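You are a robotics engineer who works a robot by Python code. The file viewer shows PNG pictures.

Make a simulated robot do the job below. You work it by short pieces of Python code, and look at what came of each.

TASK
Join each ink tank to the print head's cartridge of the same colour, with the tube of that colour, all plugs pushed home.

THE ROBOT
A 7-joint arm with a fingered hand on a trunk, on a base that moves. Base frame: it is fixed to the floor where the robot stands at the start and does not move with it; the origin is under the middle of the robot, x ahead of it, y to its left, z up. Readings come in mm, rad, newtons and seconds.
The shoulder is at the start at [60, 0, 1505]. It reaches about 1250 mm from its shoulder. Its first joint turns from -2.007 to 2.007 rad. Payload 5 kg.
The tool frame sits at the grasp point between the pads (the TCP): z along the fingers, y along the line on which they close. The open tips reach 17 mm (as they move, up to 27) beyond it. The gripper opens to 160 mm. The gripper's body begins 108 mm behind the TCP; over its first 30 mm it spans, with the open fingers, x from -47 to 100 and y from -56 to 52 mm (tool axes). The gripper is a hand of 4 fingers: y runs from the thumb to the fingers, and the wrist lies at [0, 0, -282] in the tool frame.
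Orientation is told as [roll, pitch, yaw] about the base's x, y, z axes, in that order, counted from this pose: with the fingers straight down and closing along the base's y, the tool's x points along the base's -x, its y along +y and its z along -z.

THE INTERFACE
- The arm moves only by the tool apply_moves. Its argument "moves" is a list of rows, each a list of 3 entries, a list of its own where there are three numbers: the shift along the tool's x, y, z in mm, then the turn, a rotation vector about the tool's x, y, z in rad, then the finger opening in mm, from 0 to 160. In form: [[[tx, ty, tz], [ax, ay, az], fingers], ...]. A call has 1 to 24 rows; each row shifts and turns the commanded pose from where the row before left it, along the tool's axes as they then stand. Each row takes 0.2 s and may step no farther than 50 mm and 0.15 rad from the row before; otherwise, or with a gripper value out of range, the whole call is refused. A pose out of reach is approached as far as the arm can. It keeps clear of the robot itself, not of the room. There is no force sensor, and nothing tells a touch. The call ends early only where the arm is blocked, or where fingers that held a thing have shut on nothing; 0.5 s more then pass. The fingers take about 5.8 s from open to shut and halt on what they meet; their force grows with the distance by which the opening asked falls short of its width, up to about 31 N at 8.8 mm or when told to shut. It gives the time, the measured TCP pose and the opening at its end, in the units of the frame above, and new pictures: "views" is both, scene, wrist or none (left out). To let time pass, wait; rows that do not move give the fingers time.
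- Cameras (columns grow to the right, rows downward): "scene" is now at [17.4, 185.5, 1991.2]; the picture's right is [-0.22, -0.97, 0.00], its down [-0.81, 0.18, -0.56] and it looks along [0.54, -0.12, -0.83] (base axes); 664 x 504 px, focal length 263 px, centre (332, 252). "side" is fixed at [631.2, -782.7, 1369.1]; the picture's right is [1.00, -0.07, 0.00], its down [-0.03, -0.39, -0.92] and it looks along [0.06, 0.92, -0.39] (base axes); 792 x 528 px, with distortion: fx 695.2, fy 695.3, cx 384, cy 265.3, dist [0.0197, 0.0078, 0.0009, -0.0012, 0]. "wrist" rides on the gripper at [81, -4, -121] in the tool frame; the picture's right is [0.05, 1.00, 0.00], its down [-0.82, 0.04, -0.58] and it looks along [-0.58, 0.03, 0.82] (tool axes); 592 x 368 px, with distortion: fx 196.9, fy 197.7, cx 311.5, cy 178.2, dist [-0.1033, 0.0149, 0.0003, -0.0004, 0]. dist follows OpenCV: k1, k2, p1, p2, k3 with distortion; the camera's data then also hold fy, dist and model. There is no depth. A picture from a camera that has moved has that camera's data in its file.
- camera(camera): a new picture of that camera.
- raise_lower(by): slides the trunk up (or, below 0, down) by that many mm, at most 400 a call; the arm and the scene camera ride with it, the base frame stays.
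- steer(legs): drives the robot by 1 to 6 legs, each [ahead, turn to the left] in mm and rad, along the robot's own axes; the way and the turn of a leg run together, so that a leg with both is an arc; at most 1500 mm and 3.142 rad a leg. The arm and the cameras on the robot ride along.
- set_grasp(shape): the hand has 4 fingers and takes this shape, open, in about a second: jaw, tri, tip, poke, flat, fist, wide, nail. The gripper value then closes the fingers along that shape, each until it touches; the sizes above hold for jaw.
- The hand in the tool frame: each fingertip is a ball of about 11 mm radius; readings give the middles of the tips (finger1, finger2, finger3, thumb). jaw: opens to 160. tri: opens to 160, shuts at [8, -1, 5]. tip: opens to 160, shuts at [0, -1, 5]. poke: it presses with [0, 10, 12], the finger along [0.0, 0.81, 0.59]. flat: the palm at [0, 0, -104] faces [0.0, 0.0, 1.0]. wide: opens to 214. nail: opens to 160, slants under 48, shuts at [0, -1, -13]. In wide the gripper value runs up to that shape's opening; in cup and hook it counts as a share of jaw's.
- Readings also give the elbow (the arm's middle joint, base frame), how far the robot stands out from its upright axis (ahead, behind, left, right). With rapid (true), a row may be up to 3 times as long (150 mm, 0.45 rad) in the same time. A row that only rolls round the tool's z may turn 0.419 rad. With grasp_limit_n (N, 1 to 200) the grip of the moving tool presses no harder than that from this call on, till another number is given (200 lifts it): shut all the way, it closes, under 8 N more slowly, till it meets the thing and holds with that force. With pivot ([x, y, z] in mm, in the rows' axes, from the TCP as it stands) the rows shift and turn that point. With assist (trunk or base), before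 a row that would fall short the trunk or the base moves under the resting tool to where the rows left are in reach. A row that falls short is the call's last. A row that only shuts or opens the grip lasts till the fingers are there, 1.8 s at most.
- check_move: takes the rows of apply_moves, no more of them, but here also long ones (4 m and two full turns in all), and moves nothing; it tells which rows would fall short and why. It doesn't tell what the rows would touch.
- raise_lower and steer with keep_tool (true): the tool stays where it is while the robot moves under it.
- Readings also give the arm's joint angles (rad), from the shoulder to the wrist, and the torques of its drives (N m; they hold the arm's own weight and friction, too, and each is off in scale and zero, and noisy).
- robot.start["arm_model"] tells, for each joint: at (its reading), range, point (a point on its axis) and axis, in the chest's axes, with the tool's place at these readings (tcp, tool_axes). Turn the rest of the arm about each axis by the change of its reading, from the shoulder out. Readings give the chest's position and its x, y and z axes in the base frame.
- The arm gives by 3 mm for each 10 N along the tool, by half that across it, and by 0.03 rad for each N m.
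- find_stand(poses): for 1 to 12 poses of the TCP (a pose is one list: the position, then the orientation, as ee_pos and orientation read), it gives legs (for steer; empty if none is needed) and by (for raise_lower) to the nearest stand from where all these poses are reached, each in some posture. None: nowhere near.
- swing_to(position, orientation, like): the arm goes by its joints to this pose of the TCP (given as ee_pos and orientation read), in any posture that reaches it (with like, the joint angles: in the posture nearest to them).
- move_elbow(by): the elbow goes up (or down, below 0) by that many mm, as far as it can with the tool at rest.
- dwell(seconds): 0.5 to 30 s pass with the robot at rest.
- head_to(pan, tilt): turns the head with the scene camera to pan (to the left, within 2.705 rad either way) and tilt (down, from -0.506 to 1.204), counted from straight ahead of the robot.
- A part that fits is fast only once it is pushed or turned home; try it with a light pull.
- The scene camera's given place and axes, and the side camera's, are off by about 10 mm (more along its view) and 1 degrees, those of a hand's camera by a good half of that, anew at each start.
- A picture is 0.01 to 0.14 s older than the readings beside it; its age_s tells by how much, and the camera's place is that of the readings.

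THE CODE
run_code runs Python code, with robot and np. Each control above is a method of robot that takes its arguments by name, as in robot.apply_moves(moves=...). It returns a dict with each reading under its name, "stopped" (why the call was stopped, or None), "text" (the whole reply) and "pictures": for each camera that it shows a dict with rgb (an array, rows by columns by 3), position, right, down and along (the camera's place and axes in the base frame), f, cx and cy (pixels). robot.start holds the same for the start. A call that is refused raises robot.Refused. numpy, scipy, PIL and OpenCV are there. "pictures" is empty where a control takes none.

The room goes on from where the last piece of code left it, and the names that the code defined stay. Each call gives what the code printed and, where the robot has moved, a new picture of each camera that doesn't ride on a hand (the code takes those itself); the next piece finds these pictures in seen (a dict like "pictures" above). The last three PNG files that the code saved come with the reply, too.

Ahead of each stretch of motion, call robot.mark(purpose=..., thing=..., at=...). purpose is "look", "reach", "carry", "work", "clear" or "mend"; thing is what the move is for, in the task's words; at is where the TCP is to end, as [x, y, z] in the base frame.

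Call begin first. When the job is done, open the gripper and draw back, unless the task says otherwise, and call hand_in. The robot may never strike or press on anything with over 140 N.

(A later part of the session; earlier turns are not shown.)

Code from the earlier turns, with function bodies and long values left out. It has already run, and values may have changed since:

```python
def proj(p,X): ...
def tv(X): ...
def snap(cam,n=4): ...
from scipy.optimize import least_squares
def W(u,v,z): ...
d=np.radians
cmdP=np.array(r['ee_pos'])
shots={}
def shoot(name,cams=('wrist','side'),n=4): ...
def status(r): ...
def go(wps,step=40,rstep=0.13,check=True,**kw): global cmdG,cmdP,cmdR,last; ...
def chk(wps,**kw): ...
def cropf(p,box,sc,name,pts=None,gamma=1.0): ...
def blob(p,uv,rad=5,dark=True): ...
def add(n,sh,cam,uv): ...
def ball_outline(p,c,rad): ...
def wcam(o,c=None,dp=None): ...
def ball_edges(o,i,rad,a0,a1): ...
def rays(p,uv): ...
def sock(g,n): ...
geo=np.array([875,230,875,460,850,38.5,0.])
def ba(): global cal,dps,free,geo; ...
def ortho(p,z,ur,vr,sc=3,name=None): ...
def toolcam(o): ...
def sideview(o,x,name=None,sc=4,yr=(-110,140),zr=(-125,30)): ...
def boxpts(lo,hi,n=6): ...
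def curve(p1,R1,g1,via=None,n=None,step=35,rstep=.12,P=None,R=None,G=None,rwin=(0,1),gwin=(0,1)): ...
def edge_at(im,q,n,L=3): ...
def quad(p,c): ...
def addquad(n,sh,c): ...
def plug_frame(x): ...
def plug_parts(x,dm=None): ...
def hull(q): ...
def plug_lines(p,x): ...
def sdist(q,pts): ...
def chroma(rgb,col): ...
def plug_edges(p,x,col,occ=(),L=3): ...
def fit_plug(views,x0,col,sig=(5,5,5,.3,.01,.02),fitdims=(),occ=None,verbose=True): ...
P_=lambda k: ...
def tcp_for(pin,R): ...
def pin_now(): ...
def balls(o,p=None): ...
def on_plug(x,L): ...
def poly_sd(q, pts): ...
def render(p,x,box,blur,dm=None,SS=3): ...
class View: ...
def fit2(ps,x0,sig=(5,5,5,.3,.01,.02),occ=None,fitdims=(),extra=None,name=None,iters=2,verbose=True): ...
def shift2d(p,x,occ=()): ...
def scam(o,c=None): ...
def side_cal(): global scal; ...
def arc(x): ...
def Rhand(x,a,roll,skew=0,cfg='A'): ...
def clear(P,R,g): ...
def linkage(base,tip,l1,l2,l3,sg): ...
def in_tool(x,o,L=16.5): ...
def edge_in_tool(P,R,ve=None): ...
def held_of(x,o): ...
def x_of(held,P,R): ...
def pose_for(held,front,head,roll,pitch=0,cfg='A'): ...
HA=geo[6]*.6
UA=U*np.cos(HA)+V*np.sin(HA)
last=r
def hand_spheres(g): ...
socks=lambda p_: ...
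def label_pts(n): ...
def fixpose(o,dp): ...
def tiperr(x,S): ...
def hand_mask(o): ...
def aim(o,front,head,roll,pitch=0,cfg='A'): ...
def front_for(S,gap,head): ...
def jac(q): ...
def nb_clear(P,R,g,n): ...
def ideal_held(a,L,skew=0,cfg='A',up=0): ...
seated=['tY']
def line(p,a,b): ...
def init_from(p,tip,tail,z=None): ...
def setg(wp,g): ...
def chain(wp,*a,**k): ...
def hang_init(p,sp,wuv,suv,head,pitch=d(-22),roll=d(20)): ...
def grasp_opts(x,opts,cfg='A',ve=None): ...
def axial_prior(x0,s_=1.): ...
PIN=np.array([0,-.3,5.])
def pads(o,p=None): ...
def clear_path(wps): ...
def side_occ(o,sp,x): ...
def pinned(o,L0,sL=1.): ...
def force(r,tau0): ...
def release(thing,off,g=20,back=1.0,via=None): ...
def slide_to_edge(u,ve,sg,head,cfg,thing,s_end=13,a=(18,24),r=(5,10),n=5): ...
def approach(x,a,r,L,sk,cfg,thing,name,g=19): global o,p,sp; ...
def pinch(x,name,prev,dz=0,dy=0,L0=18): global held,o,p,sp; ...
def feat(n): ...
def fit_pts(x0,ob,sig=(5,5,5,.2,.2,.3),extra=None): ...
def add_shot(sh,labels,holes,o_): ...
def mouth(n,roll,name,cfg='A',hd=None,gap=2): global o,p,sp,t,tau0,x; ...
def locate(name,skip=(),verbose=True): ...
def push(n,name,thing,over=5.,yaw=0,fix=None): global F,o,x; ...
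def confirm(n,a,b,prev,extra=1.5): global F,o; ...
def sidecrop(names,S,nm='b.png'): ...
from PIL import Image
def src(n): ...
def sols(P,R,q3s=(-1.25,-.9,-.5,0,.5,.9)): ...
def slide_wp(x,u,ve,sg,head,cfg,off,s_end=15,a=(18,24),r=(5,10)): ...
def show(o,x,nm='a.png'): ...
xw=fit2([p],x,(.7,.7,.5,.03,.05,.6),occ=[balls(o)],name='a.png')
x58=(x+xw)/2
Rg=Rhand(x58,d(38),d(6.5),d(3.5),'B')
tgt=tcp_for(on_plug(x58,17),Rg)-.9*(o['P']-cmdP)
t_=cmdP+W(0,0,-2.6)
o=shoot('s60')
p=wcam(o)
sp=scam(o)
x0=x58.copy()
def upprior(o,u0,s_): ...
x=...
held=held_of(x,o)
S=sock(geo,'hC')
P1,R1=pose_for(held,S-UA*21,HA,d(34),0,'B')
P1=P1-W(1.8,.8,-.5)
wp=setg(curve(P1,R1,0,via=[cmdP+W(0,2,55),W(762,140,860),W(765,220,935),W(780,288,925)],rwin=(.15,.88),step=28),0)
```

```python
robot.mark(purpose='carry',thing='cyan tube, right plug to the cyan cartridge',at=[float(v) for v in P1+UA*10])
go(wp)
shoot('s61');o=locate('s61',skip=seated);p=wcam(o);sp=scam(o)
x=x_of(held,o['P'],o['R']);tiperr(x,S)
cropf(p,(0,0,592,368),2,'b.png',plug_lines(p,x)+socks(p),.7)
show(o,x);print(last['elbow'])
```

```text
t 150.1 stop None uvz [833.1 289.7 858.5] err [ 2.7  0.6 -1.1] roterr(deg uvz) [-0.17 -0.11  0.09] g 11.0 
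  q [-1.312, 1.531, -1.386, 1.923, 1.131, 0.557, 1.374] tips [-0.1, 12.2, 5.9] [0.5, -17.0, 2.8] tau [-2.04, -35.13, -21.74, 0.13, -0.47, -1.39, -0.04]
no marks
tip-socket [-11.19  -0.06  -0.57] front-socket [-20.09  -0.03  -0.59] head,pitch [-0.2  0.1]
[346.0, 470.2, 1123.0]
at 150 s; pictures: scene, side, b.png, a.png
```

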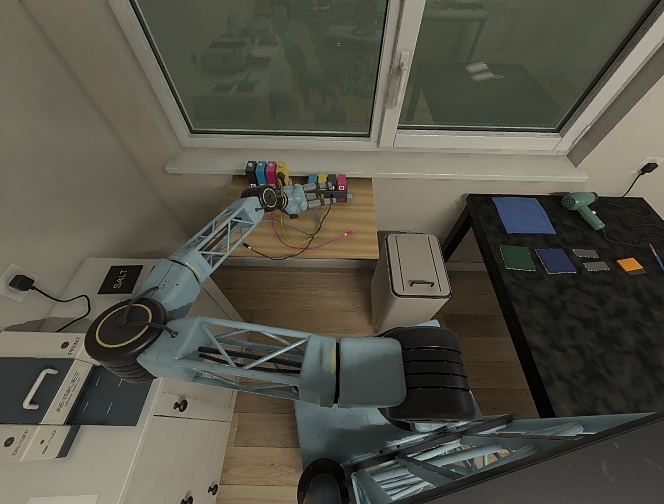

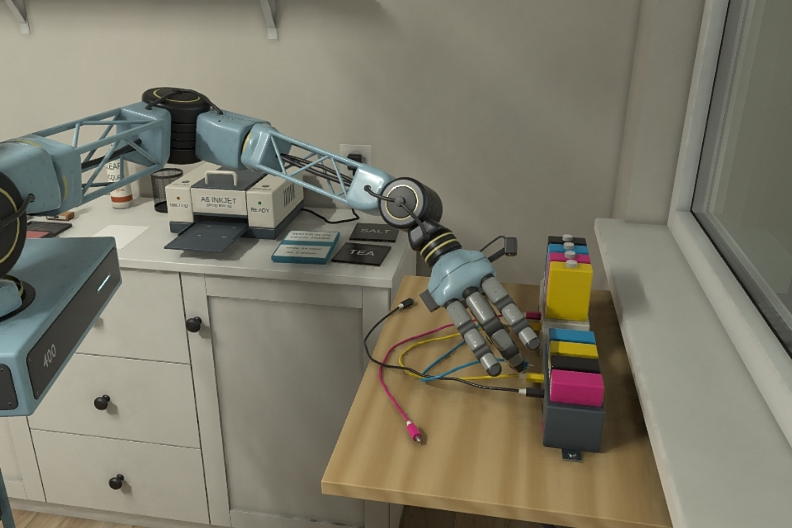

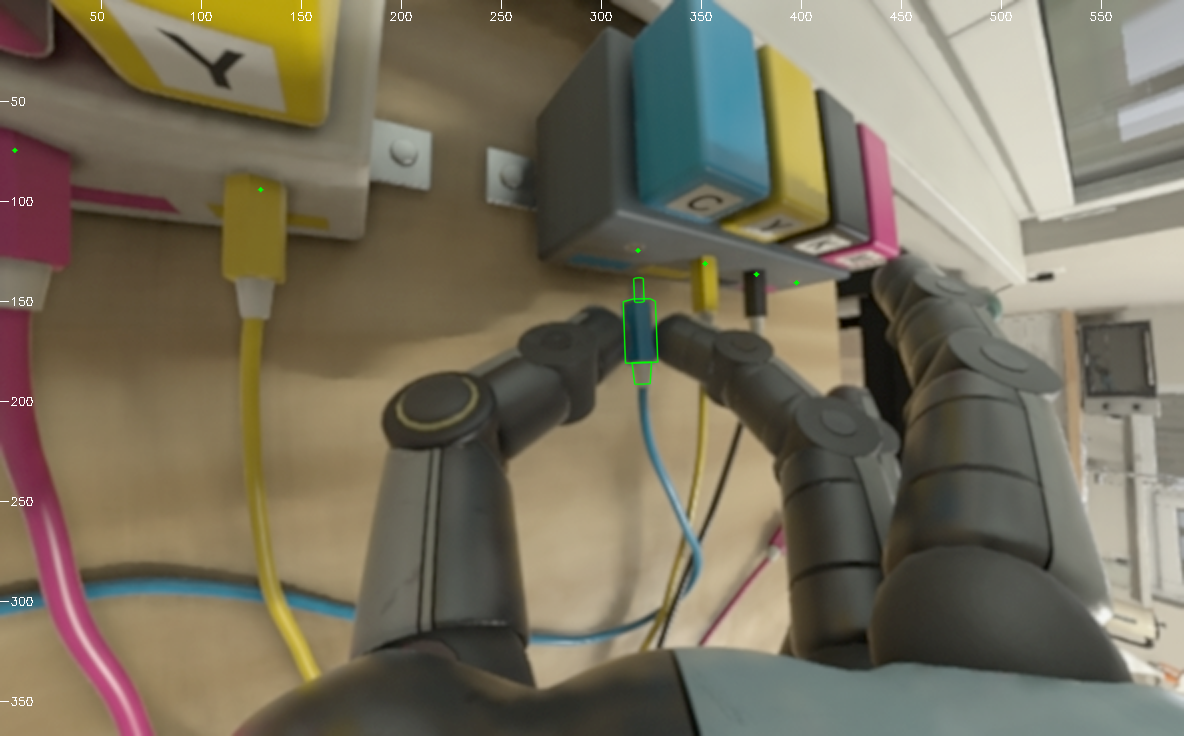

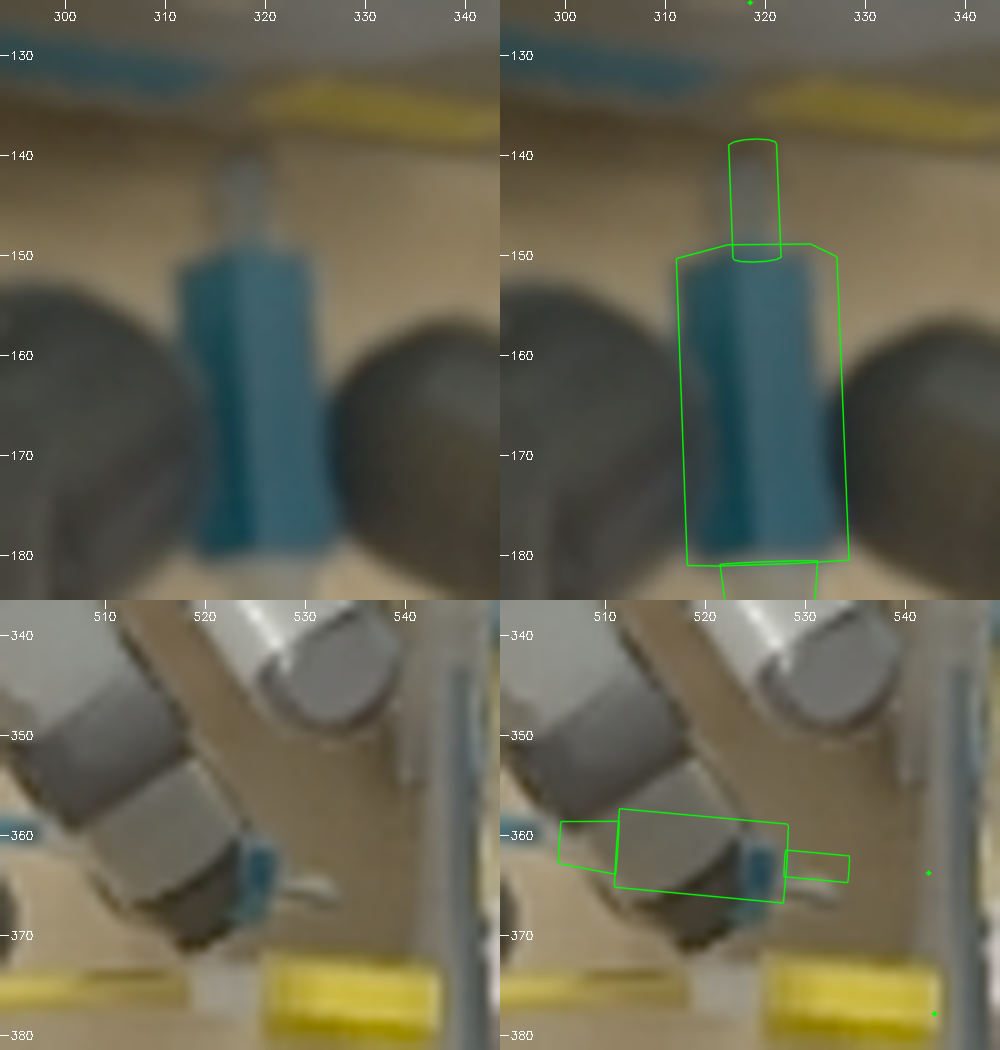

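```python
def stretch(p,box,k,lines=None):
    q=dict(p);im=p['rgb'].astype(float);sub=im[box[1]:box[3],box[0]:box[2]];lo,hi=np.percentile(sub,1),np.percentile(sub,99)
    q['rgb']=np.clip((im-lo)/(hi-lo)*255,0,255).astype(np.uint8);return cropf(q,box,k,None,lines,.9)
Image.fromarray(stretch(p,(280,110,400,205),10,socks(p))).save('a.png')
Image.fromarray(np.vstack([stretch(sp,(470,345,545,375),16),stretch(sp,(470,345,545,375),16,balls(o,sp)+[ball_outline(sp,o['P']+o['R']@o['tips'][i],10.3) for i in (0,2)]+socks(sp))])).save('b.png')
cropf(sp,(350,280,560,450),6,'c.png',None,.8);
```

```text
at 150 s; pictures: a.png, b.png, c.png
```

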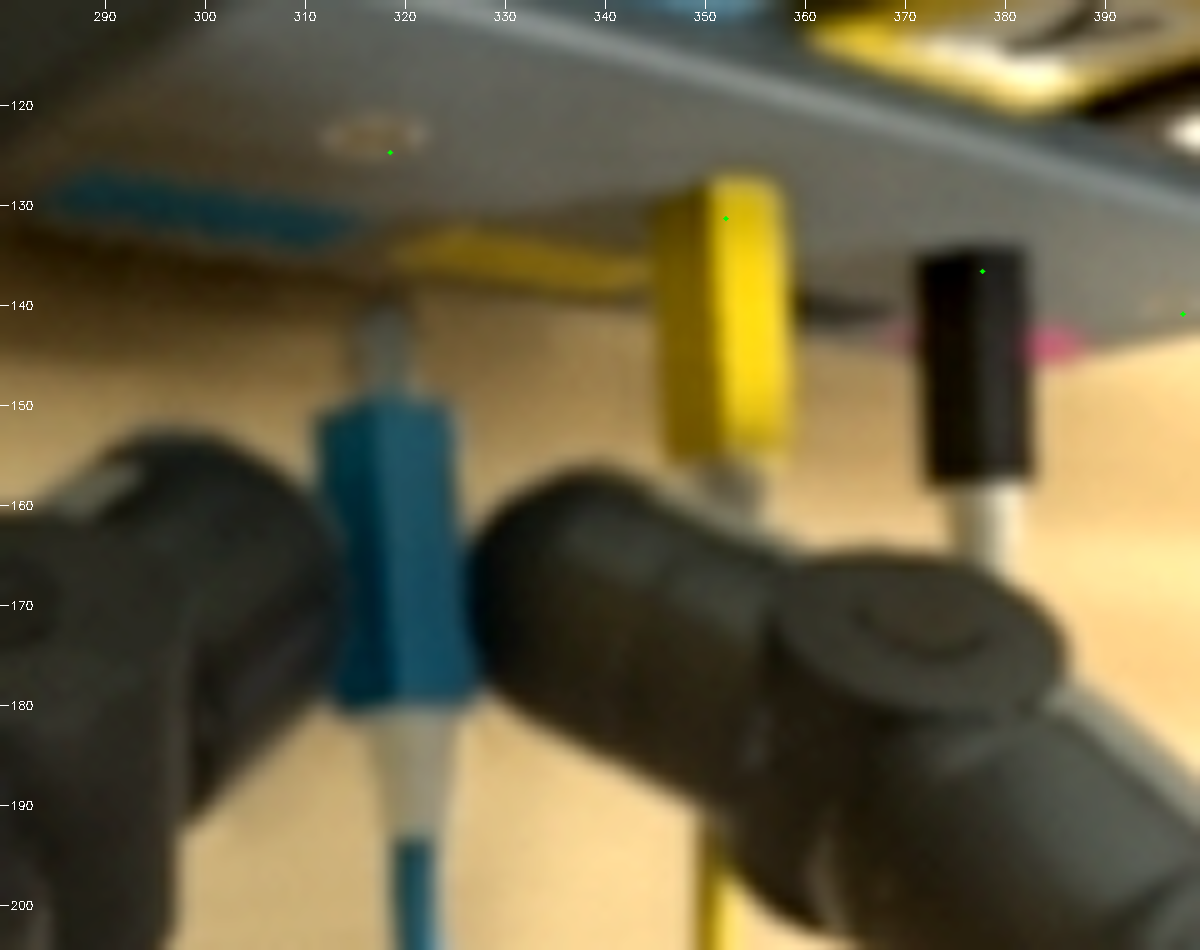

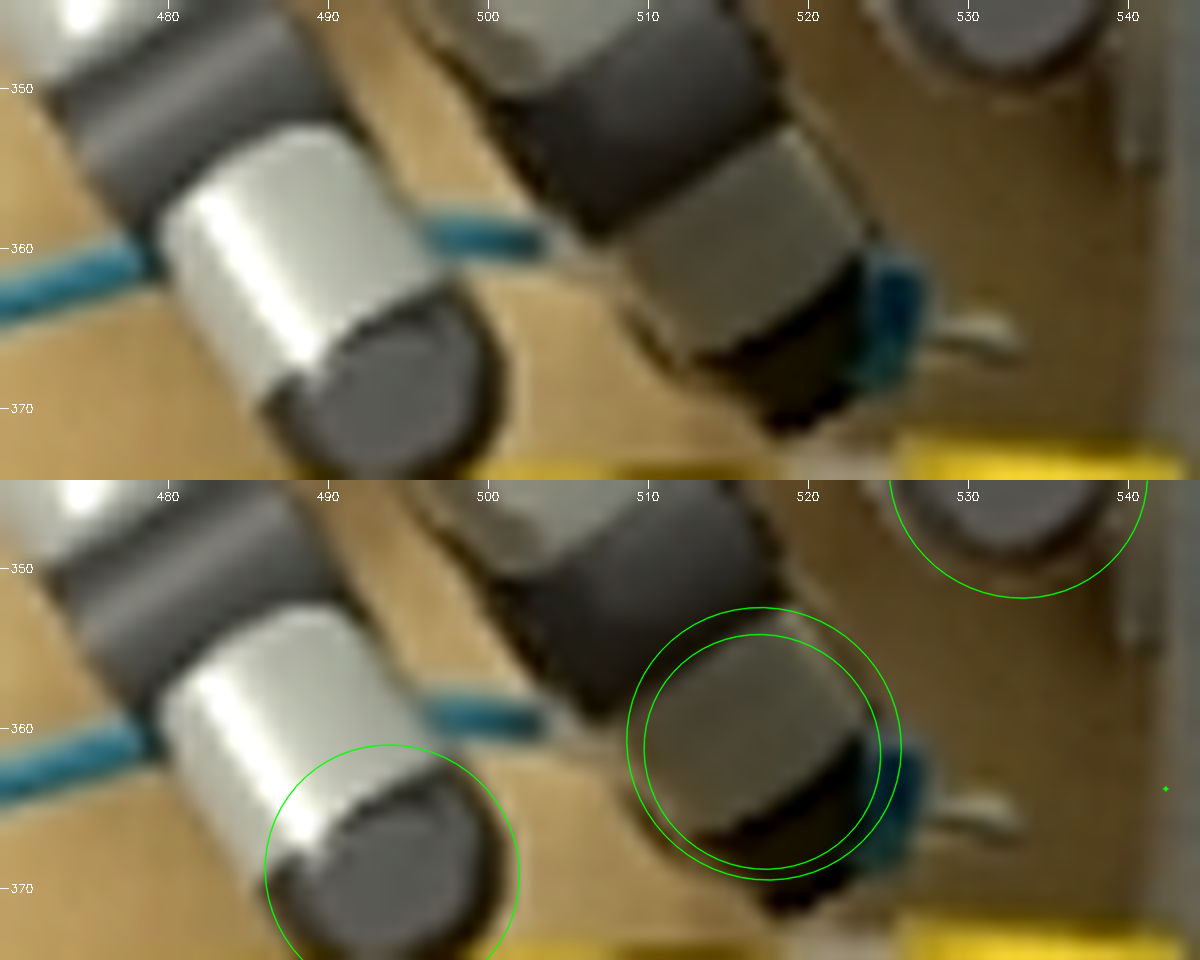

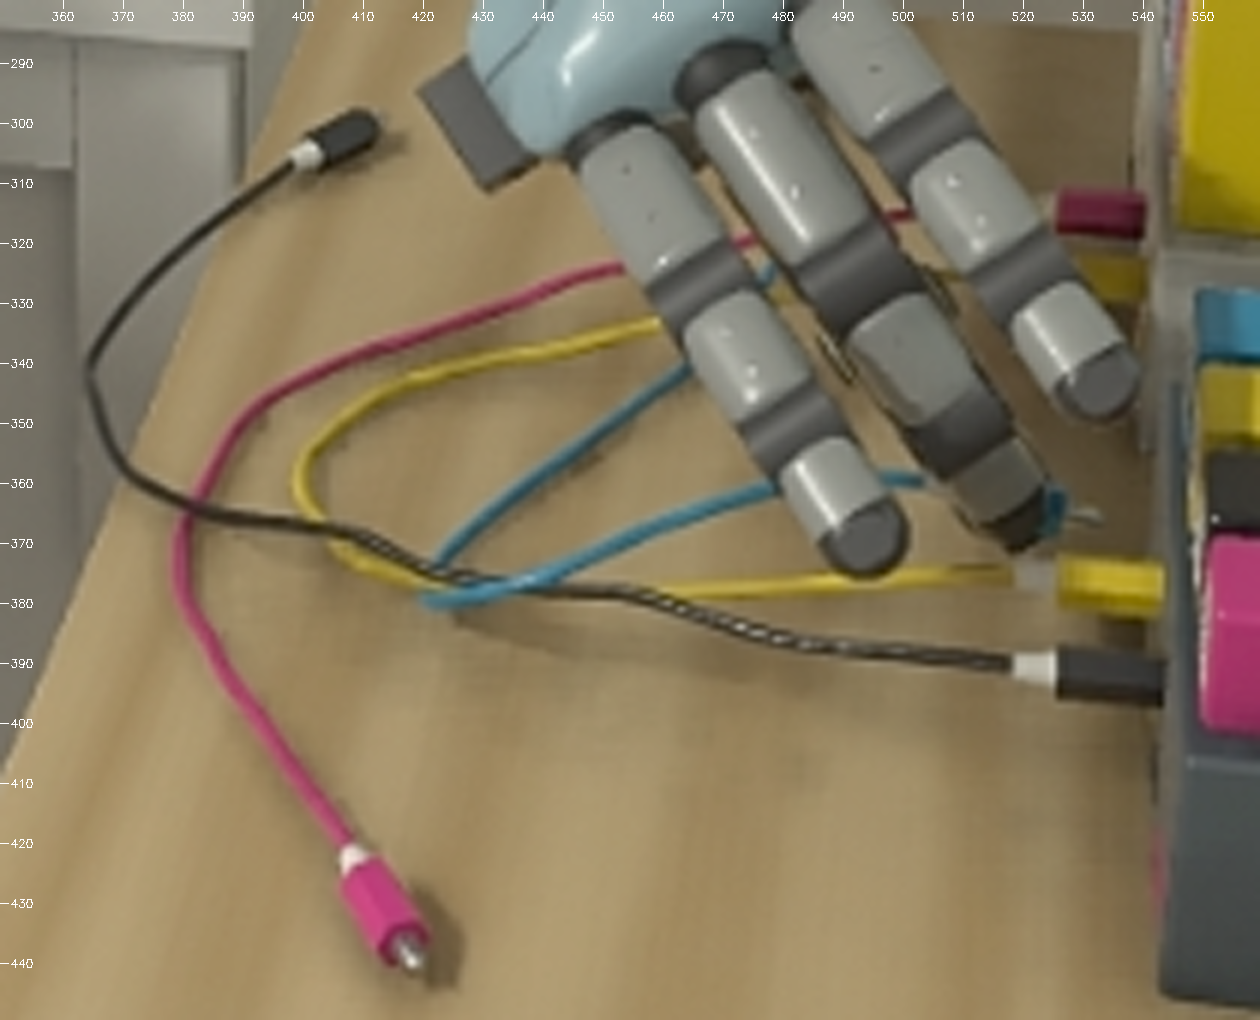

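```python
def locate_pts(name,pts,dp0=None):
    o=dict(shots[name]);X=np.array([a[0] for a in pts]);Q=np.array([a[1] for a in pts],float);sg=np.array([a[2] for a in pts])[:,None]
    dp0=np.zeros(3) if dp0 is None else dp0
    r_=least_squares(lambda z:np.r_[((np.atleast_2d(proj(wcam(o,dp=z),X))-Q)/sg).ravel(),(z[:3]-dp0)/1.,z[3:]/.003],np.zeros(6),x_scale='jac');dp=r_.x
    print('dp',tv(dp[:3]).round(2),np.degrees(tv(dp[3:])).round(2),'res',(r_.fun[:-6].reshape(-1,2)*sg).round(1).tolist());fixpose(o,dp);return o
def seat(n,L): return sock(geo,n)-UA*L
o=locate_pts('s61',[(seat('hC',0),(316.9,123.0),.25),(seat('hM',0),(396.5,139.6),.8),(seat('hY',23.7),(352.2,155.2),.5),(seat('hK',23.7),(377.5,157.8),.5),(seat('tY',23.7),(127,139.3),1.)])
p=wcam(o);sp=scam(o)
x=fit_pts(x_of(held,o['P'],o['R']),[(p,'tip',(317.5,139.8)),(p,'tail',(320.9,191.7)),(p,'front',(317.9,150.7)),(p,'rear',(319.9,180.3)),(sp,'tail',(503.9,359.9)),(sp,'front',(526.9,365.0)),(sp,'tip',(533.2,366.2))]);in_tool(x,o);tiperr(x,S)
x[5]=x_of(held,o['P'],o['R'])[5]+d(25)
xf=fit2([p,sp],x,(.7,.7,.7,.03,.03,.3),occ=[pads(o),side_occ(o,sp,x)],name='b.png');in_tool(xf,o);tiperr(xf,S)
show(o,x)
h_=held_of(x,o)
for ro in (28,31,34):
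    P_1,R_1=pose_for(h_,S,HA,d(ro),0,'B');print(ro,{k:v for k,v in clear(P_1,R_1,0).items() if v[0]<15},nb_clear(P_1,R_1,0,'hY'),nb_clear(P_1,R_1,19,'tY'))
```

```text
dp [-1.75 -0.41  1.24] [ 0.   -0.02 -0.1 ] res [[0.1, -0.1], [-0.0, -0.2], [-0.2, 0.5], [0.2, 0.3], [-0.3, -0.1]]
uvz [849.79 286.03 852.44] hpr [ -2.8  -5.7 -28. ] res [-0.1  0.5 -0.2 -0.7  0.2  0.2  0.1  0.2  0.6  0.2 -0.2 -0.3 -0.2 -0.2]
L 15.7  axis offset: y -1.1 up -2.2  tilt 44.5 skew 5.8
tip-socket [-12.87  -2.36  -3.59] front-socket [-21.71  -1.92  -2.7 ] head,pitch [-2.8 -5.7]
uvz [849.54 286.48 852.68] hpr [ -0.9  -4.3 -12.7] [] sd [0.13 0.18 0.17] [0.6 0.7 1.7] rms 4.32
L 15.3  axis offset: y -1.1 up -2.4  tilt 42.2 skew 6.5
tip-socket [-13.09  -1.62  -3.12] front-socket [-21.97  -1.47  -2.46] head,pitch [-0.9 -4.3]
28 {'head': (1.4, 'thumb2'), 'carts': (6.9, 'idle+')} (9.3, 'fing2') (26.2, 'knuckle')
31 {'head': (1.4, 'thumb2'), 'carts': (10.3, 'idle+')} (10.2, 'fing2') (24.9, 'knuckle')
34 {'head': (1.4, 'thumb2'), 'carts': (13.5, 'fing2')} (11.0, 'fing2') (24.2, 'knuckle')
at 150 s; pictures: b.png, a.png
```

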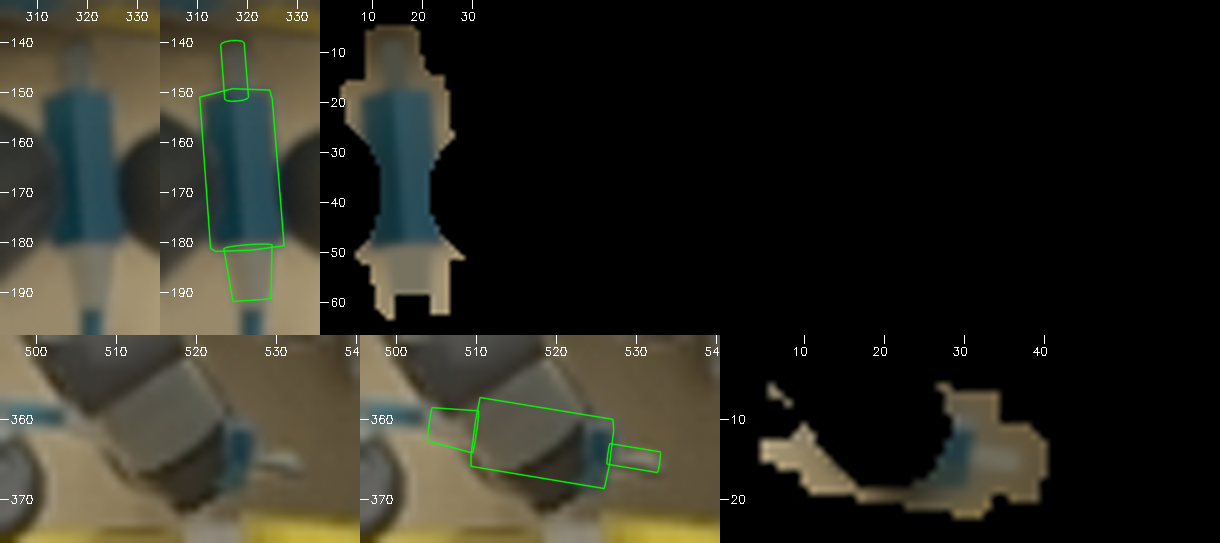

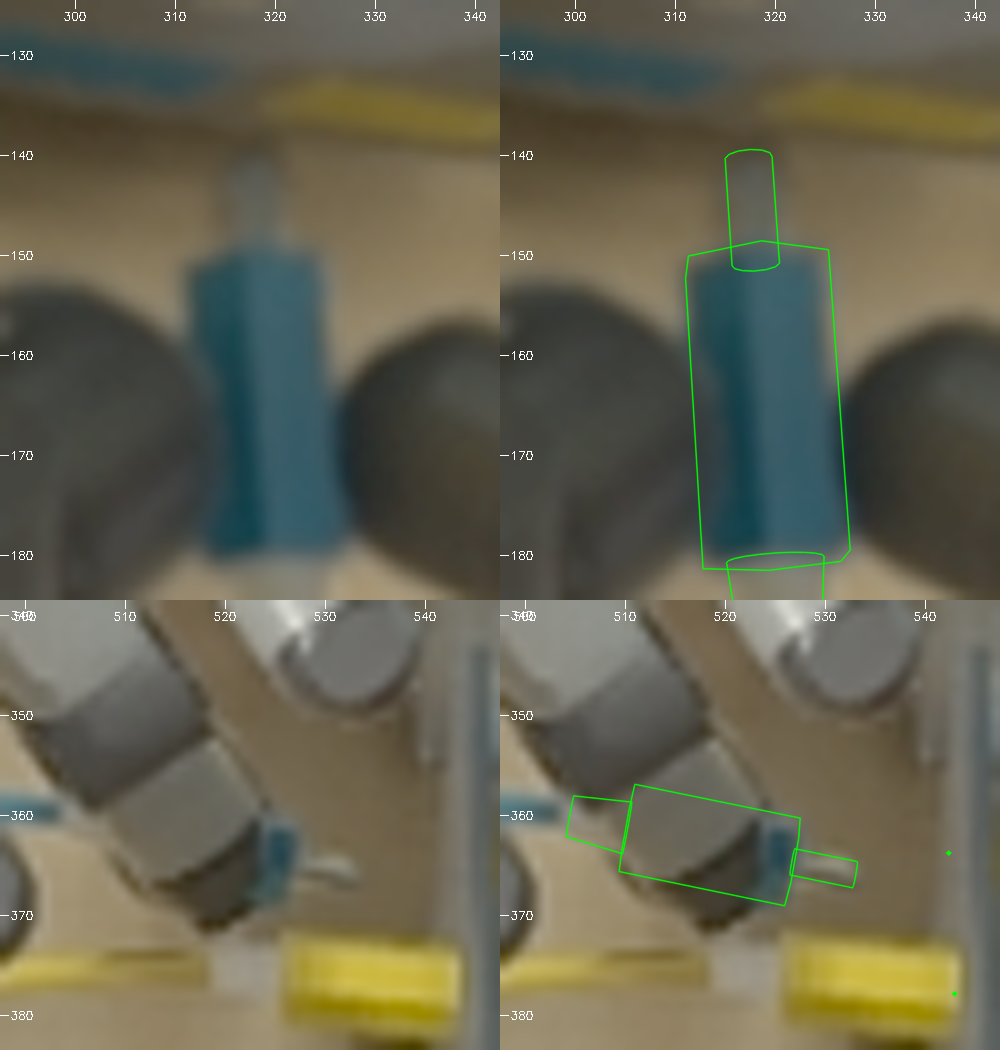

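```python
xm=(x+xf)/2;held=held_of(xm,o);dp61=o['P']-shots['s61']['P']
P1,R1=aim(o,front_for(S,2,HA),HA,d(33),0,'B');print(tv(P1-cmdP))
go(setg(curve(P1,R1,0,n=3),0));tau0=np.array(last['joint torques'])
shoot('s62');o=dict(shots['s62']);fixpose(o,np.r_[dp61,0,0,0]);p=wcam(o);sp=scam(o);x=x_of(held,o['P'],o['R']);t=tiperr(x,S);show(o,x)
Image.fromarray(stretch(p,(280,115,400,200),10,socks(p))).save('b.png')
```

```text
[10.307  1.176  0.977]
t 151.2 stop None uvz [842.1 292.  861.8] err [1.4 1.8 1.2] roterr(deg uvz) [-0.26  0.07  0.25] g 11.0 
  q [-1.323, 1.538, -1.367, 1.944, 1.19, 0.456, 1.361] tips [-0.1, 12.2, 5.9] [0.5, -17.0, 2.8] tau [-1.92, -34.65, -22.0, 0.5, -0.34, -1.52, -0.04]
tip-socket [-3.31  1.29  2.23] front-socket [-12.21   1.29   2.26] head,pitch [-0.  -0.2]
at 152 s; pictures: scene, side, a.png, b.png
```

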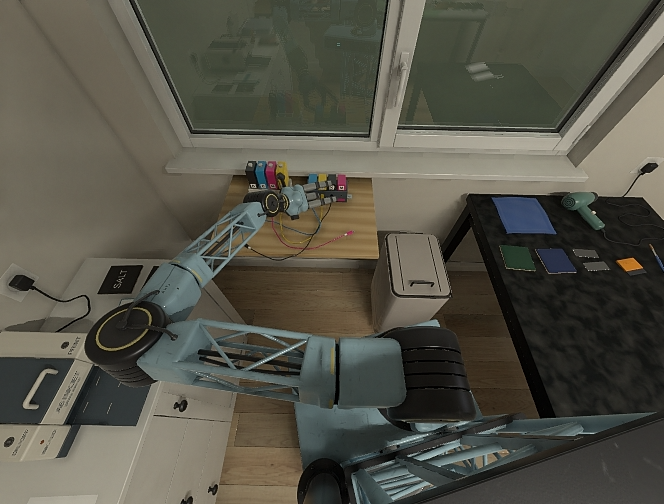

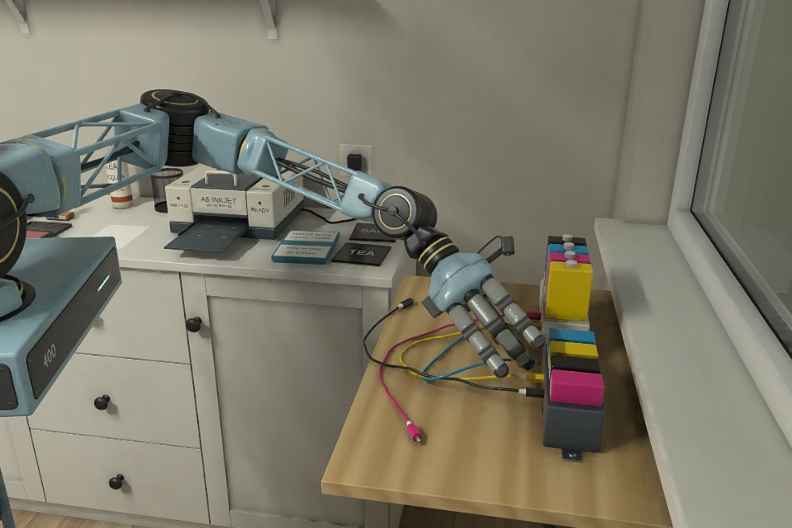

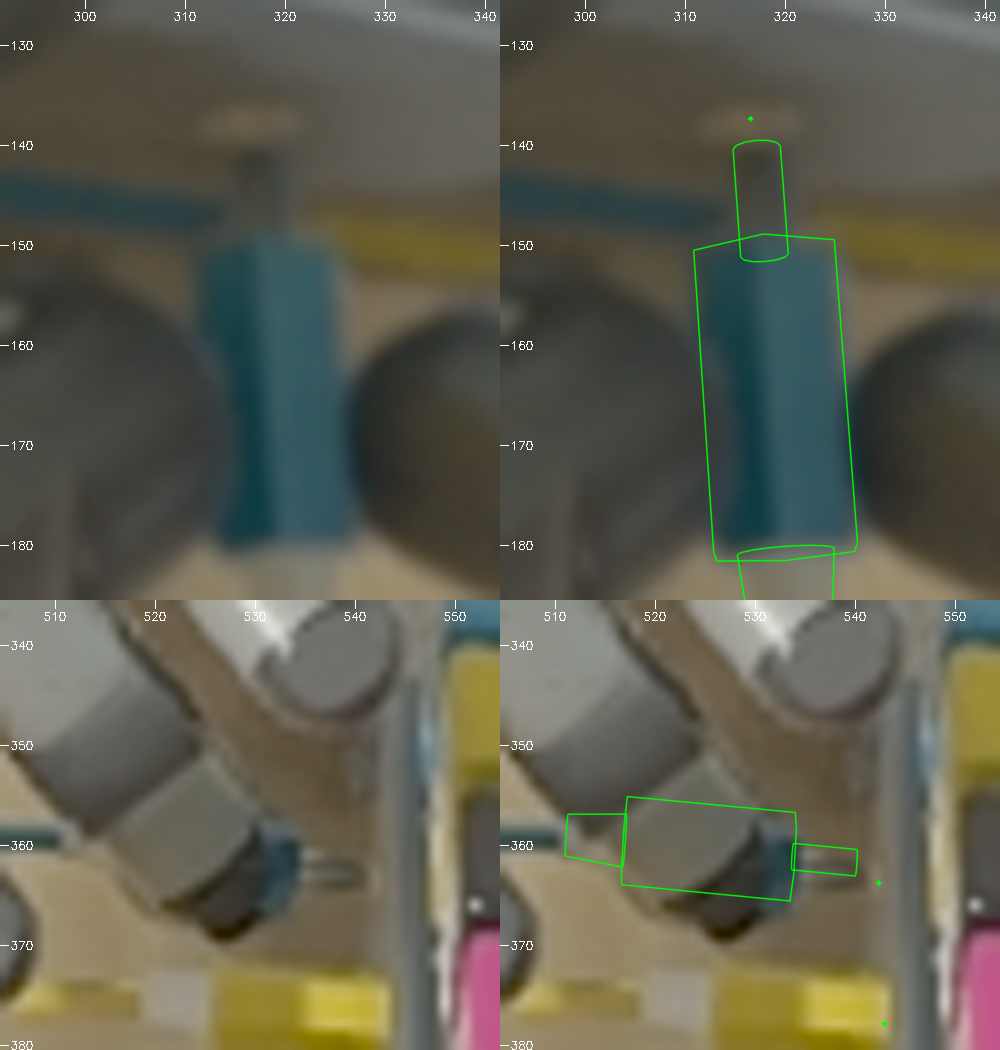

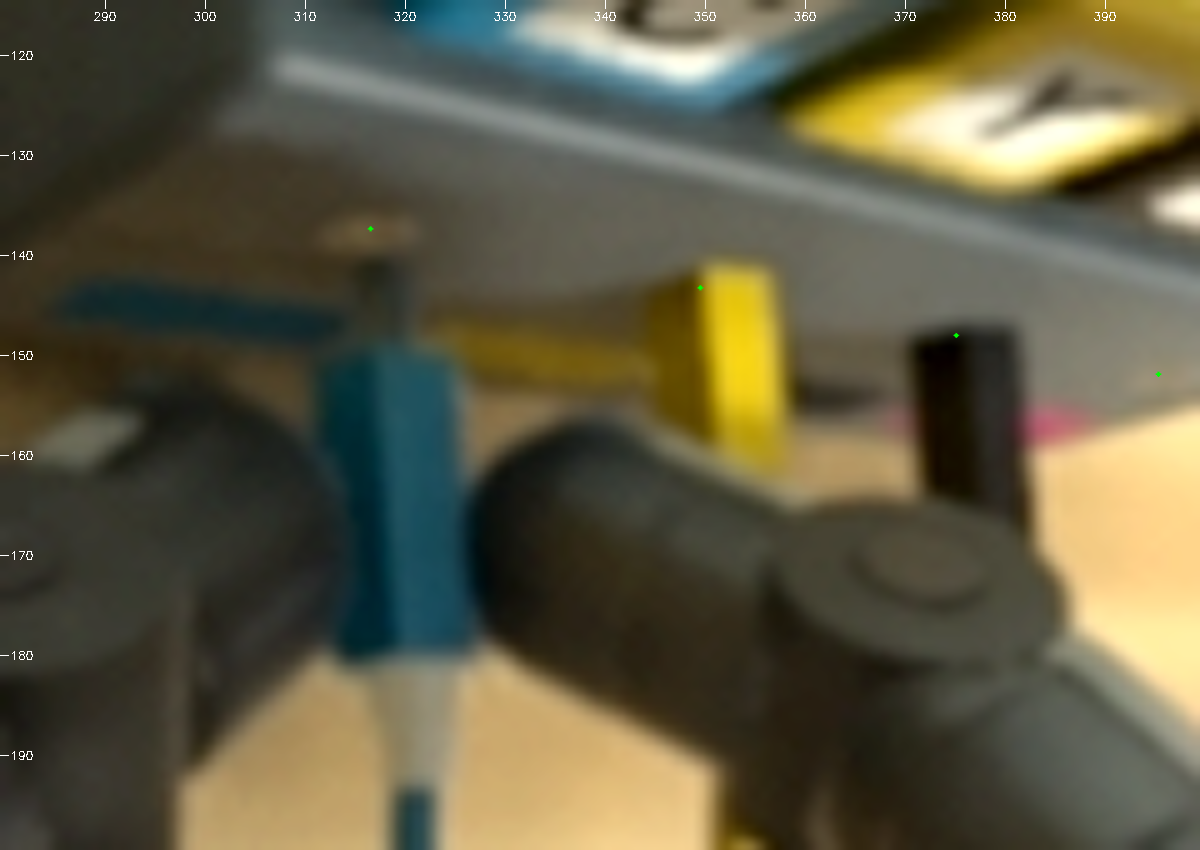

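```python
def rel(n,w_tip,w_sock,s_tip):
    S=sock(geo,n);dw=np.array(w_tip)-np.array(w_sock)
    r_=least_squares(lambda z:np.r_[proj(p,S+W(*z))-proj(p,S)-dw,proj(sp,S+W(*z))-np.array(s_tip)],np.zeros(3));print('tip-socket',r_.x.round(2),'res',r_.fun.round(2));return r_.x
sq=scam(snap('side',12));Image.fromarray(np.vstack([stretch(sq,(500,352,550,385),20),stretch(sq,(500,352,550,385),20,socks(sp)+plug_lines(sp,np.r_[tv(sock(geo,'hY')),HA,0,0])+plug_lines(sp,np.r_[tv(sock(geo,'hC')-UA*11),HA,0,0]))])).save('a.png')
g_=sq['rgb'].astype(float);print((g_[358:369,535:541,2]/g_[358:369,535:541,0]).mean(1).round(2));print((g_[356:370,532:534,2]/g_[356:370,532:534,0]).mean(1).round(2));print((g_[355:364,505:510,2]/g_[355:364,505:510,0]).mean(1).round(2))
t=rel('hC',(317.6,139.8),(316.4,137.8),(540.8,363.25))
```

```text
[0.52 0.55 0.57 0.68 0.71 0.77 0.59 0.58 0.54 0.51 0.52]
[0.61 0.74 1.01 1.24 1.89 2.21 2.33 2.28 1.7  1.51 1.24 0.83 0.66 0.56]
[0.6  0.63 0.72 0.87 1.29 1.07 0.78 0.66 0.62]
tip-socket [-2.04 -0.33  0.97] res [-0.    0.1   0.17 -0.05]
at 152 s; pictures: a.png
```

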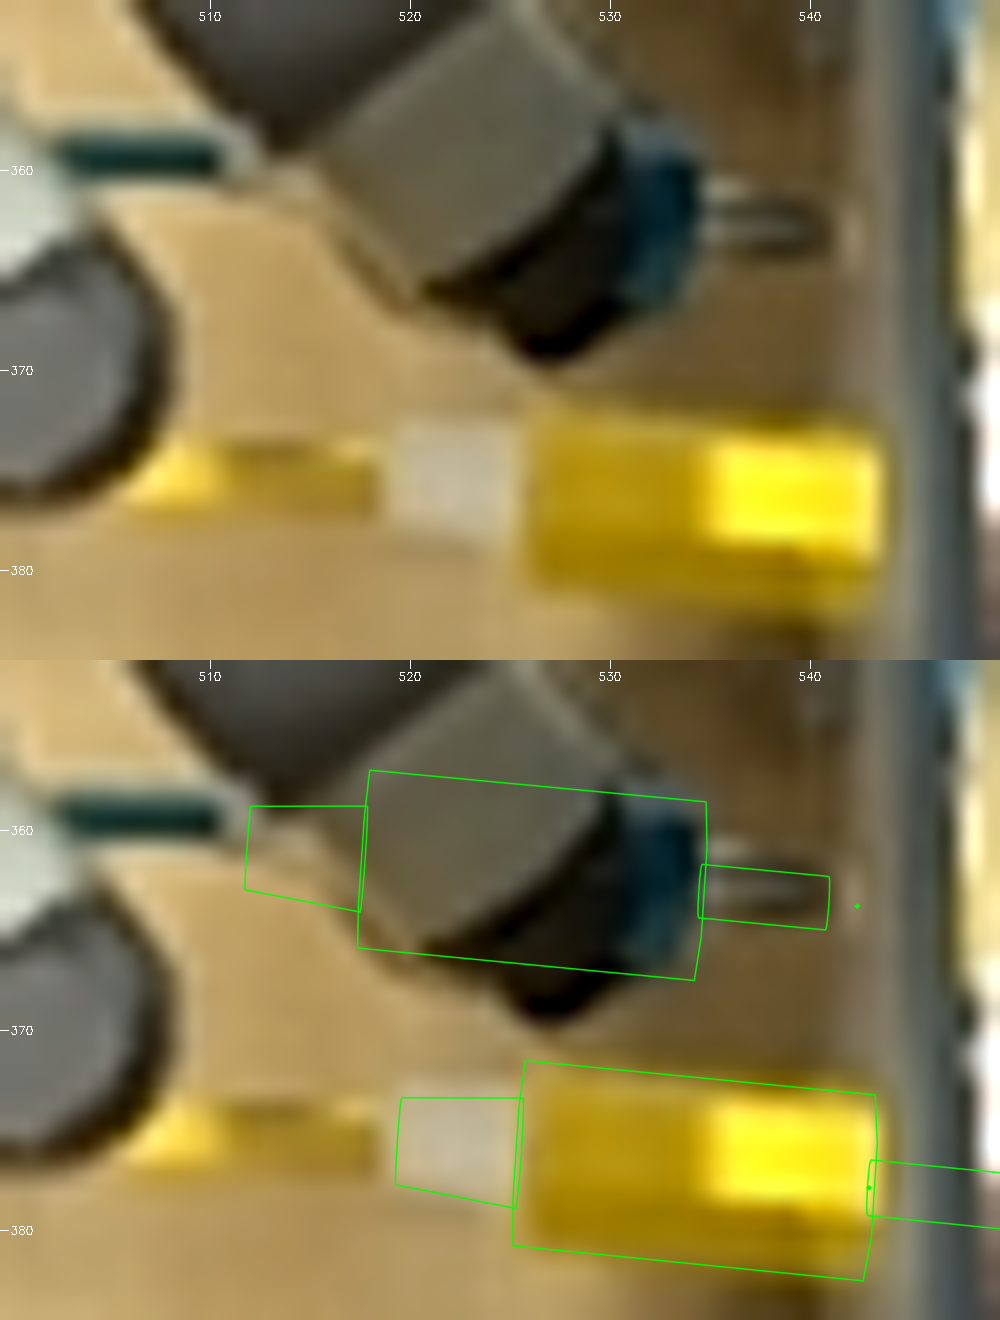

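```python
t=np.array([-2.05,-.25,1.2])
push('hC','s63','cyan tube, plug into the cyan cartridge',over=5,yaw=1.5,fix=W(0,.25,-1.05))
Image.fromarray(stretch(wcam(o),(280,125,400,200),10)).save('c.png')
```

```text
t 153.1 stop None uvz [853.  291.9 860. ] err [-3.6  1.5  0.4] roterr(deg uvz) [-0.19 -0.1   0.07] g 12.2 
  q [-1.299, 1.522, -1.349, 1.93, 1.204, 0.422, 1.325] tips [-0.6, 13.0, 4.9] [-0.1, -16.2, 1.2] tau [2.02, -35.48, -25.76, -3.75, 0.19, -4.33, 0.17]
force on world uvz [15.2  0.4 -0.3]
located ['LtY'] dp [-0.82 -1.8   1.68] [-0.   -0.08  0.07] rms 0.31
tip-socket [8.58 0.4  0.99] front-socket [-0.32  0.19  0.98] head,pitch [1.4 0. ]
at 153 s; pictures: scene, side, a.png, b.png, c.png
```

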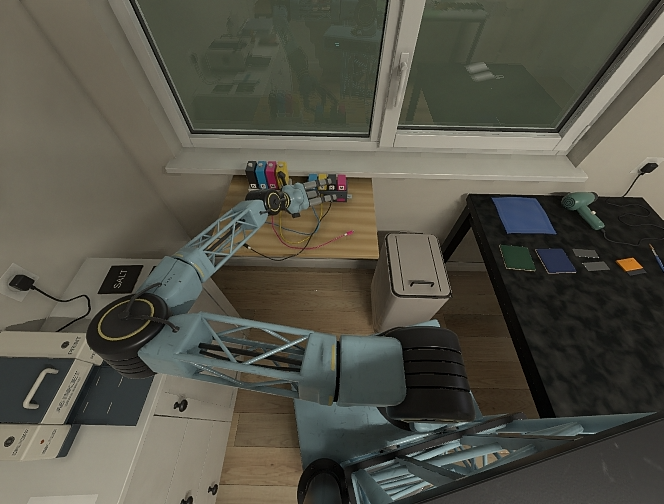

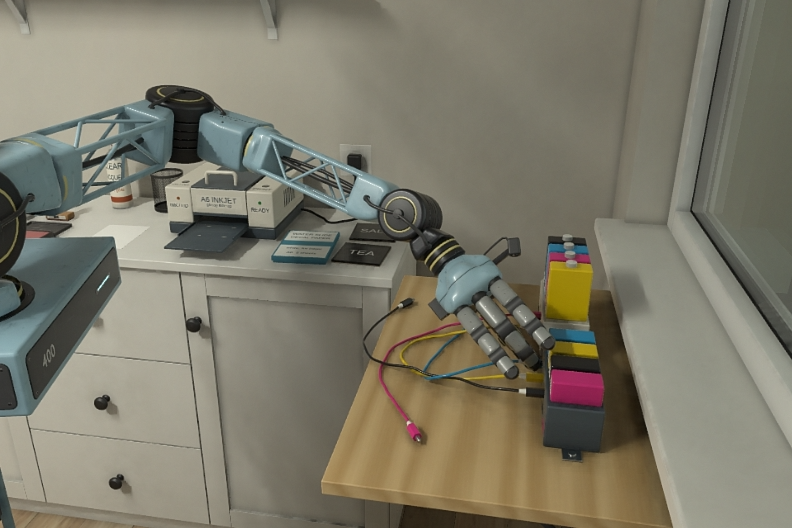

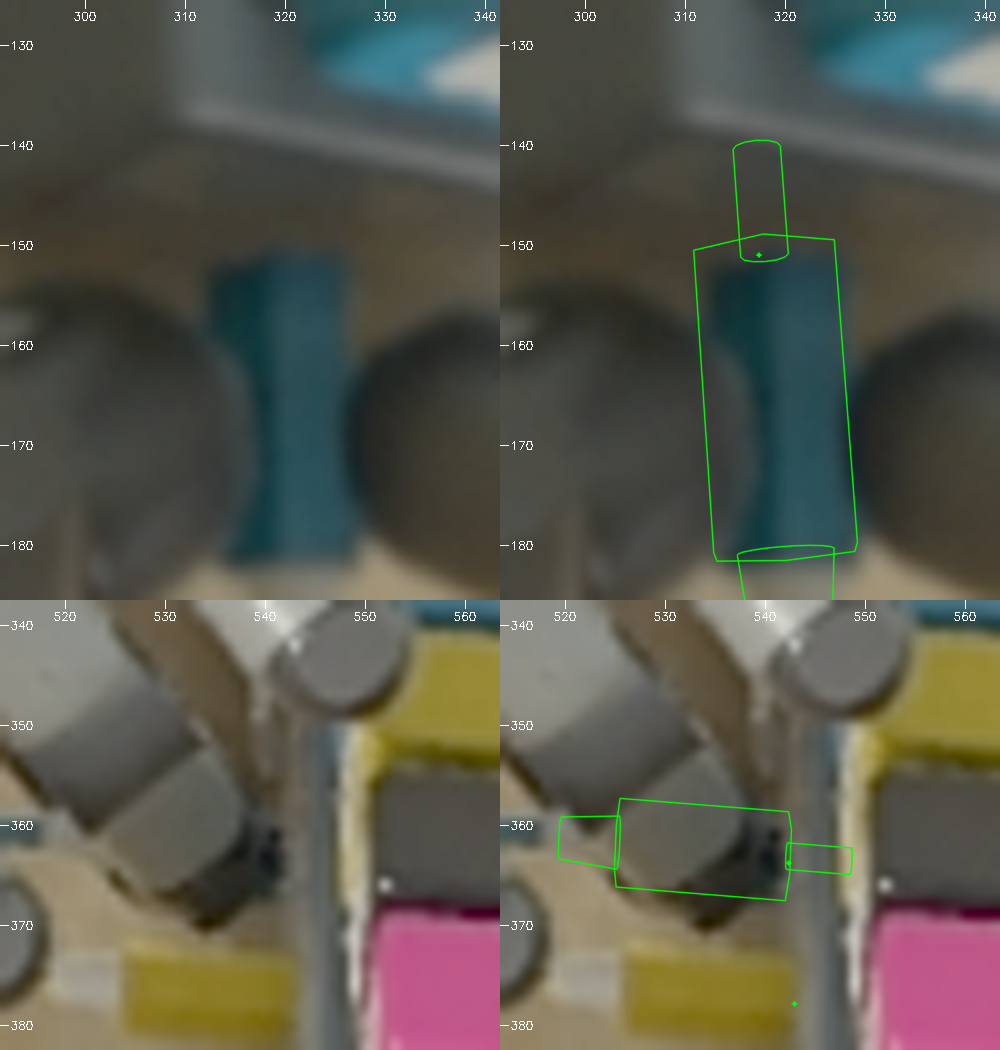

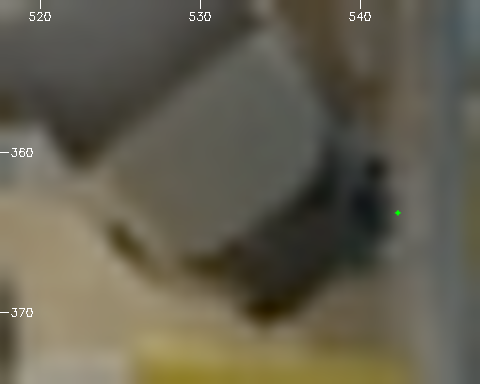

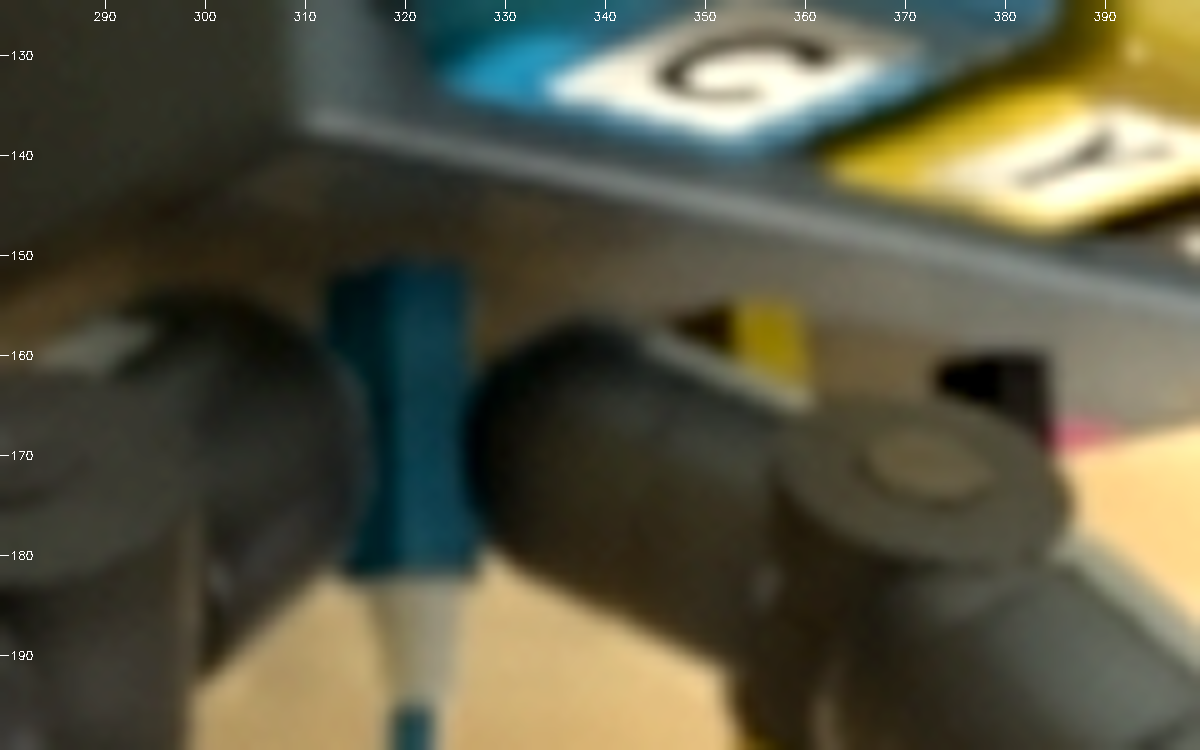

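```python
sq=scam(snap('side',12));L_=sum([plug_lines(sp,np.r_[tv(sock(geo,n)),HA,0,0]) for n in ('hC','hY','hK')],[])
Image.fromarray(np.hstack([stretch(sq,(508,352,550,400),15),stretch(sq,(508,352,550,400),15,L_)])).save('a.png')
o=locate_pts('s63',[(seat('hY',0),(353.3,157.6),.8),(seat('hK',0),(378.5,161.3),.8)],dp0=W(-.8,-1.5,.5))
p=wcam(o);L_=sum([plug_lines(p,np.r_[tv(sock(geo,n)),HA,0,0]) for n in ('hC','hY','hK','tY')],[])+[proj(p,label_pts('tY'))]
Image.fromarray(stretch(p,(90,90,410,200),4,L_)).save('b.png')
o2=locate_pts('s61',[(seat('hC',0),(316.9,123.0),.25),(seat('hM',0),(396.5,139.6),.8),(seat('hY',23.7),(352.2,155.2),.5),(seat('hK',23.7),(377.5,157.8),.5),(seat('tY',23.7),(127,139.3),1.)]);p2=wcam(o2)
Image.fromarray(stretch(p2,(90,70,410,180),4,sum([plug_lines(p2,np.r_[tv(sock(geo,n)),HA,0,0]) for n in ('hY','hK','tY')],[])+[proj(p2,label_pts('tY'))])).save('c.png')
```

```text
dp [ 0.17 -0.98  0.32] [ 0.   -0.    0.03] res [[-0.5, -0.5], [0.2, -0.1]]
dp [-1.75 -0.41  1.24] [ 0.   -0.02 -0.1 ] res [[0.1, -0.1], [-0.0, -0.2], [-0.2, 0.5], [0.2, 0.3], [-0.3, -0.1]]
at 153 s; pictures: a.png, b.png, c.png
```

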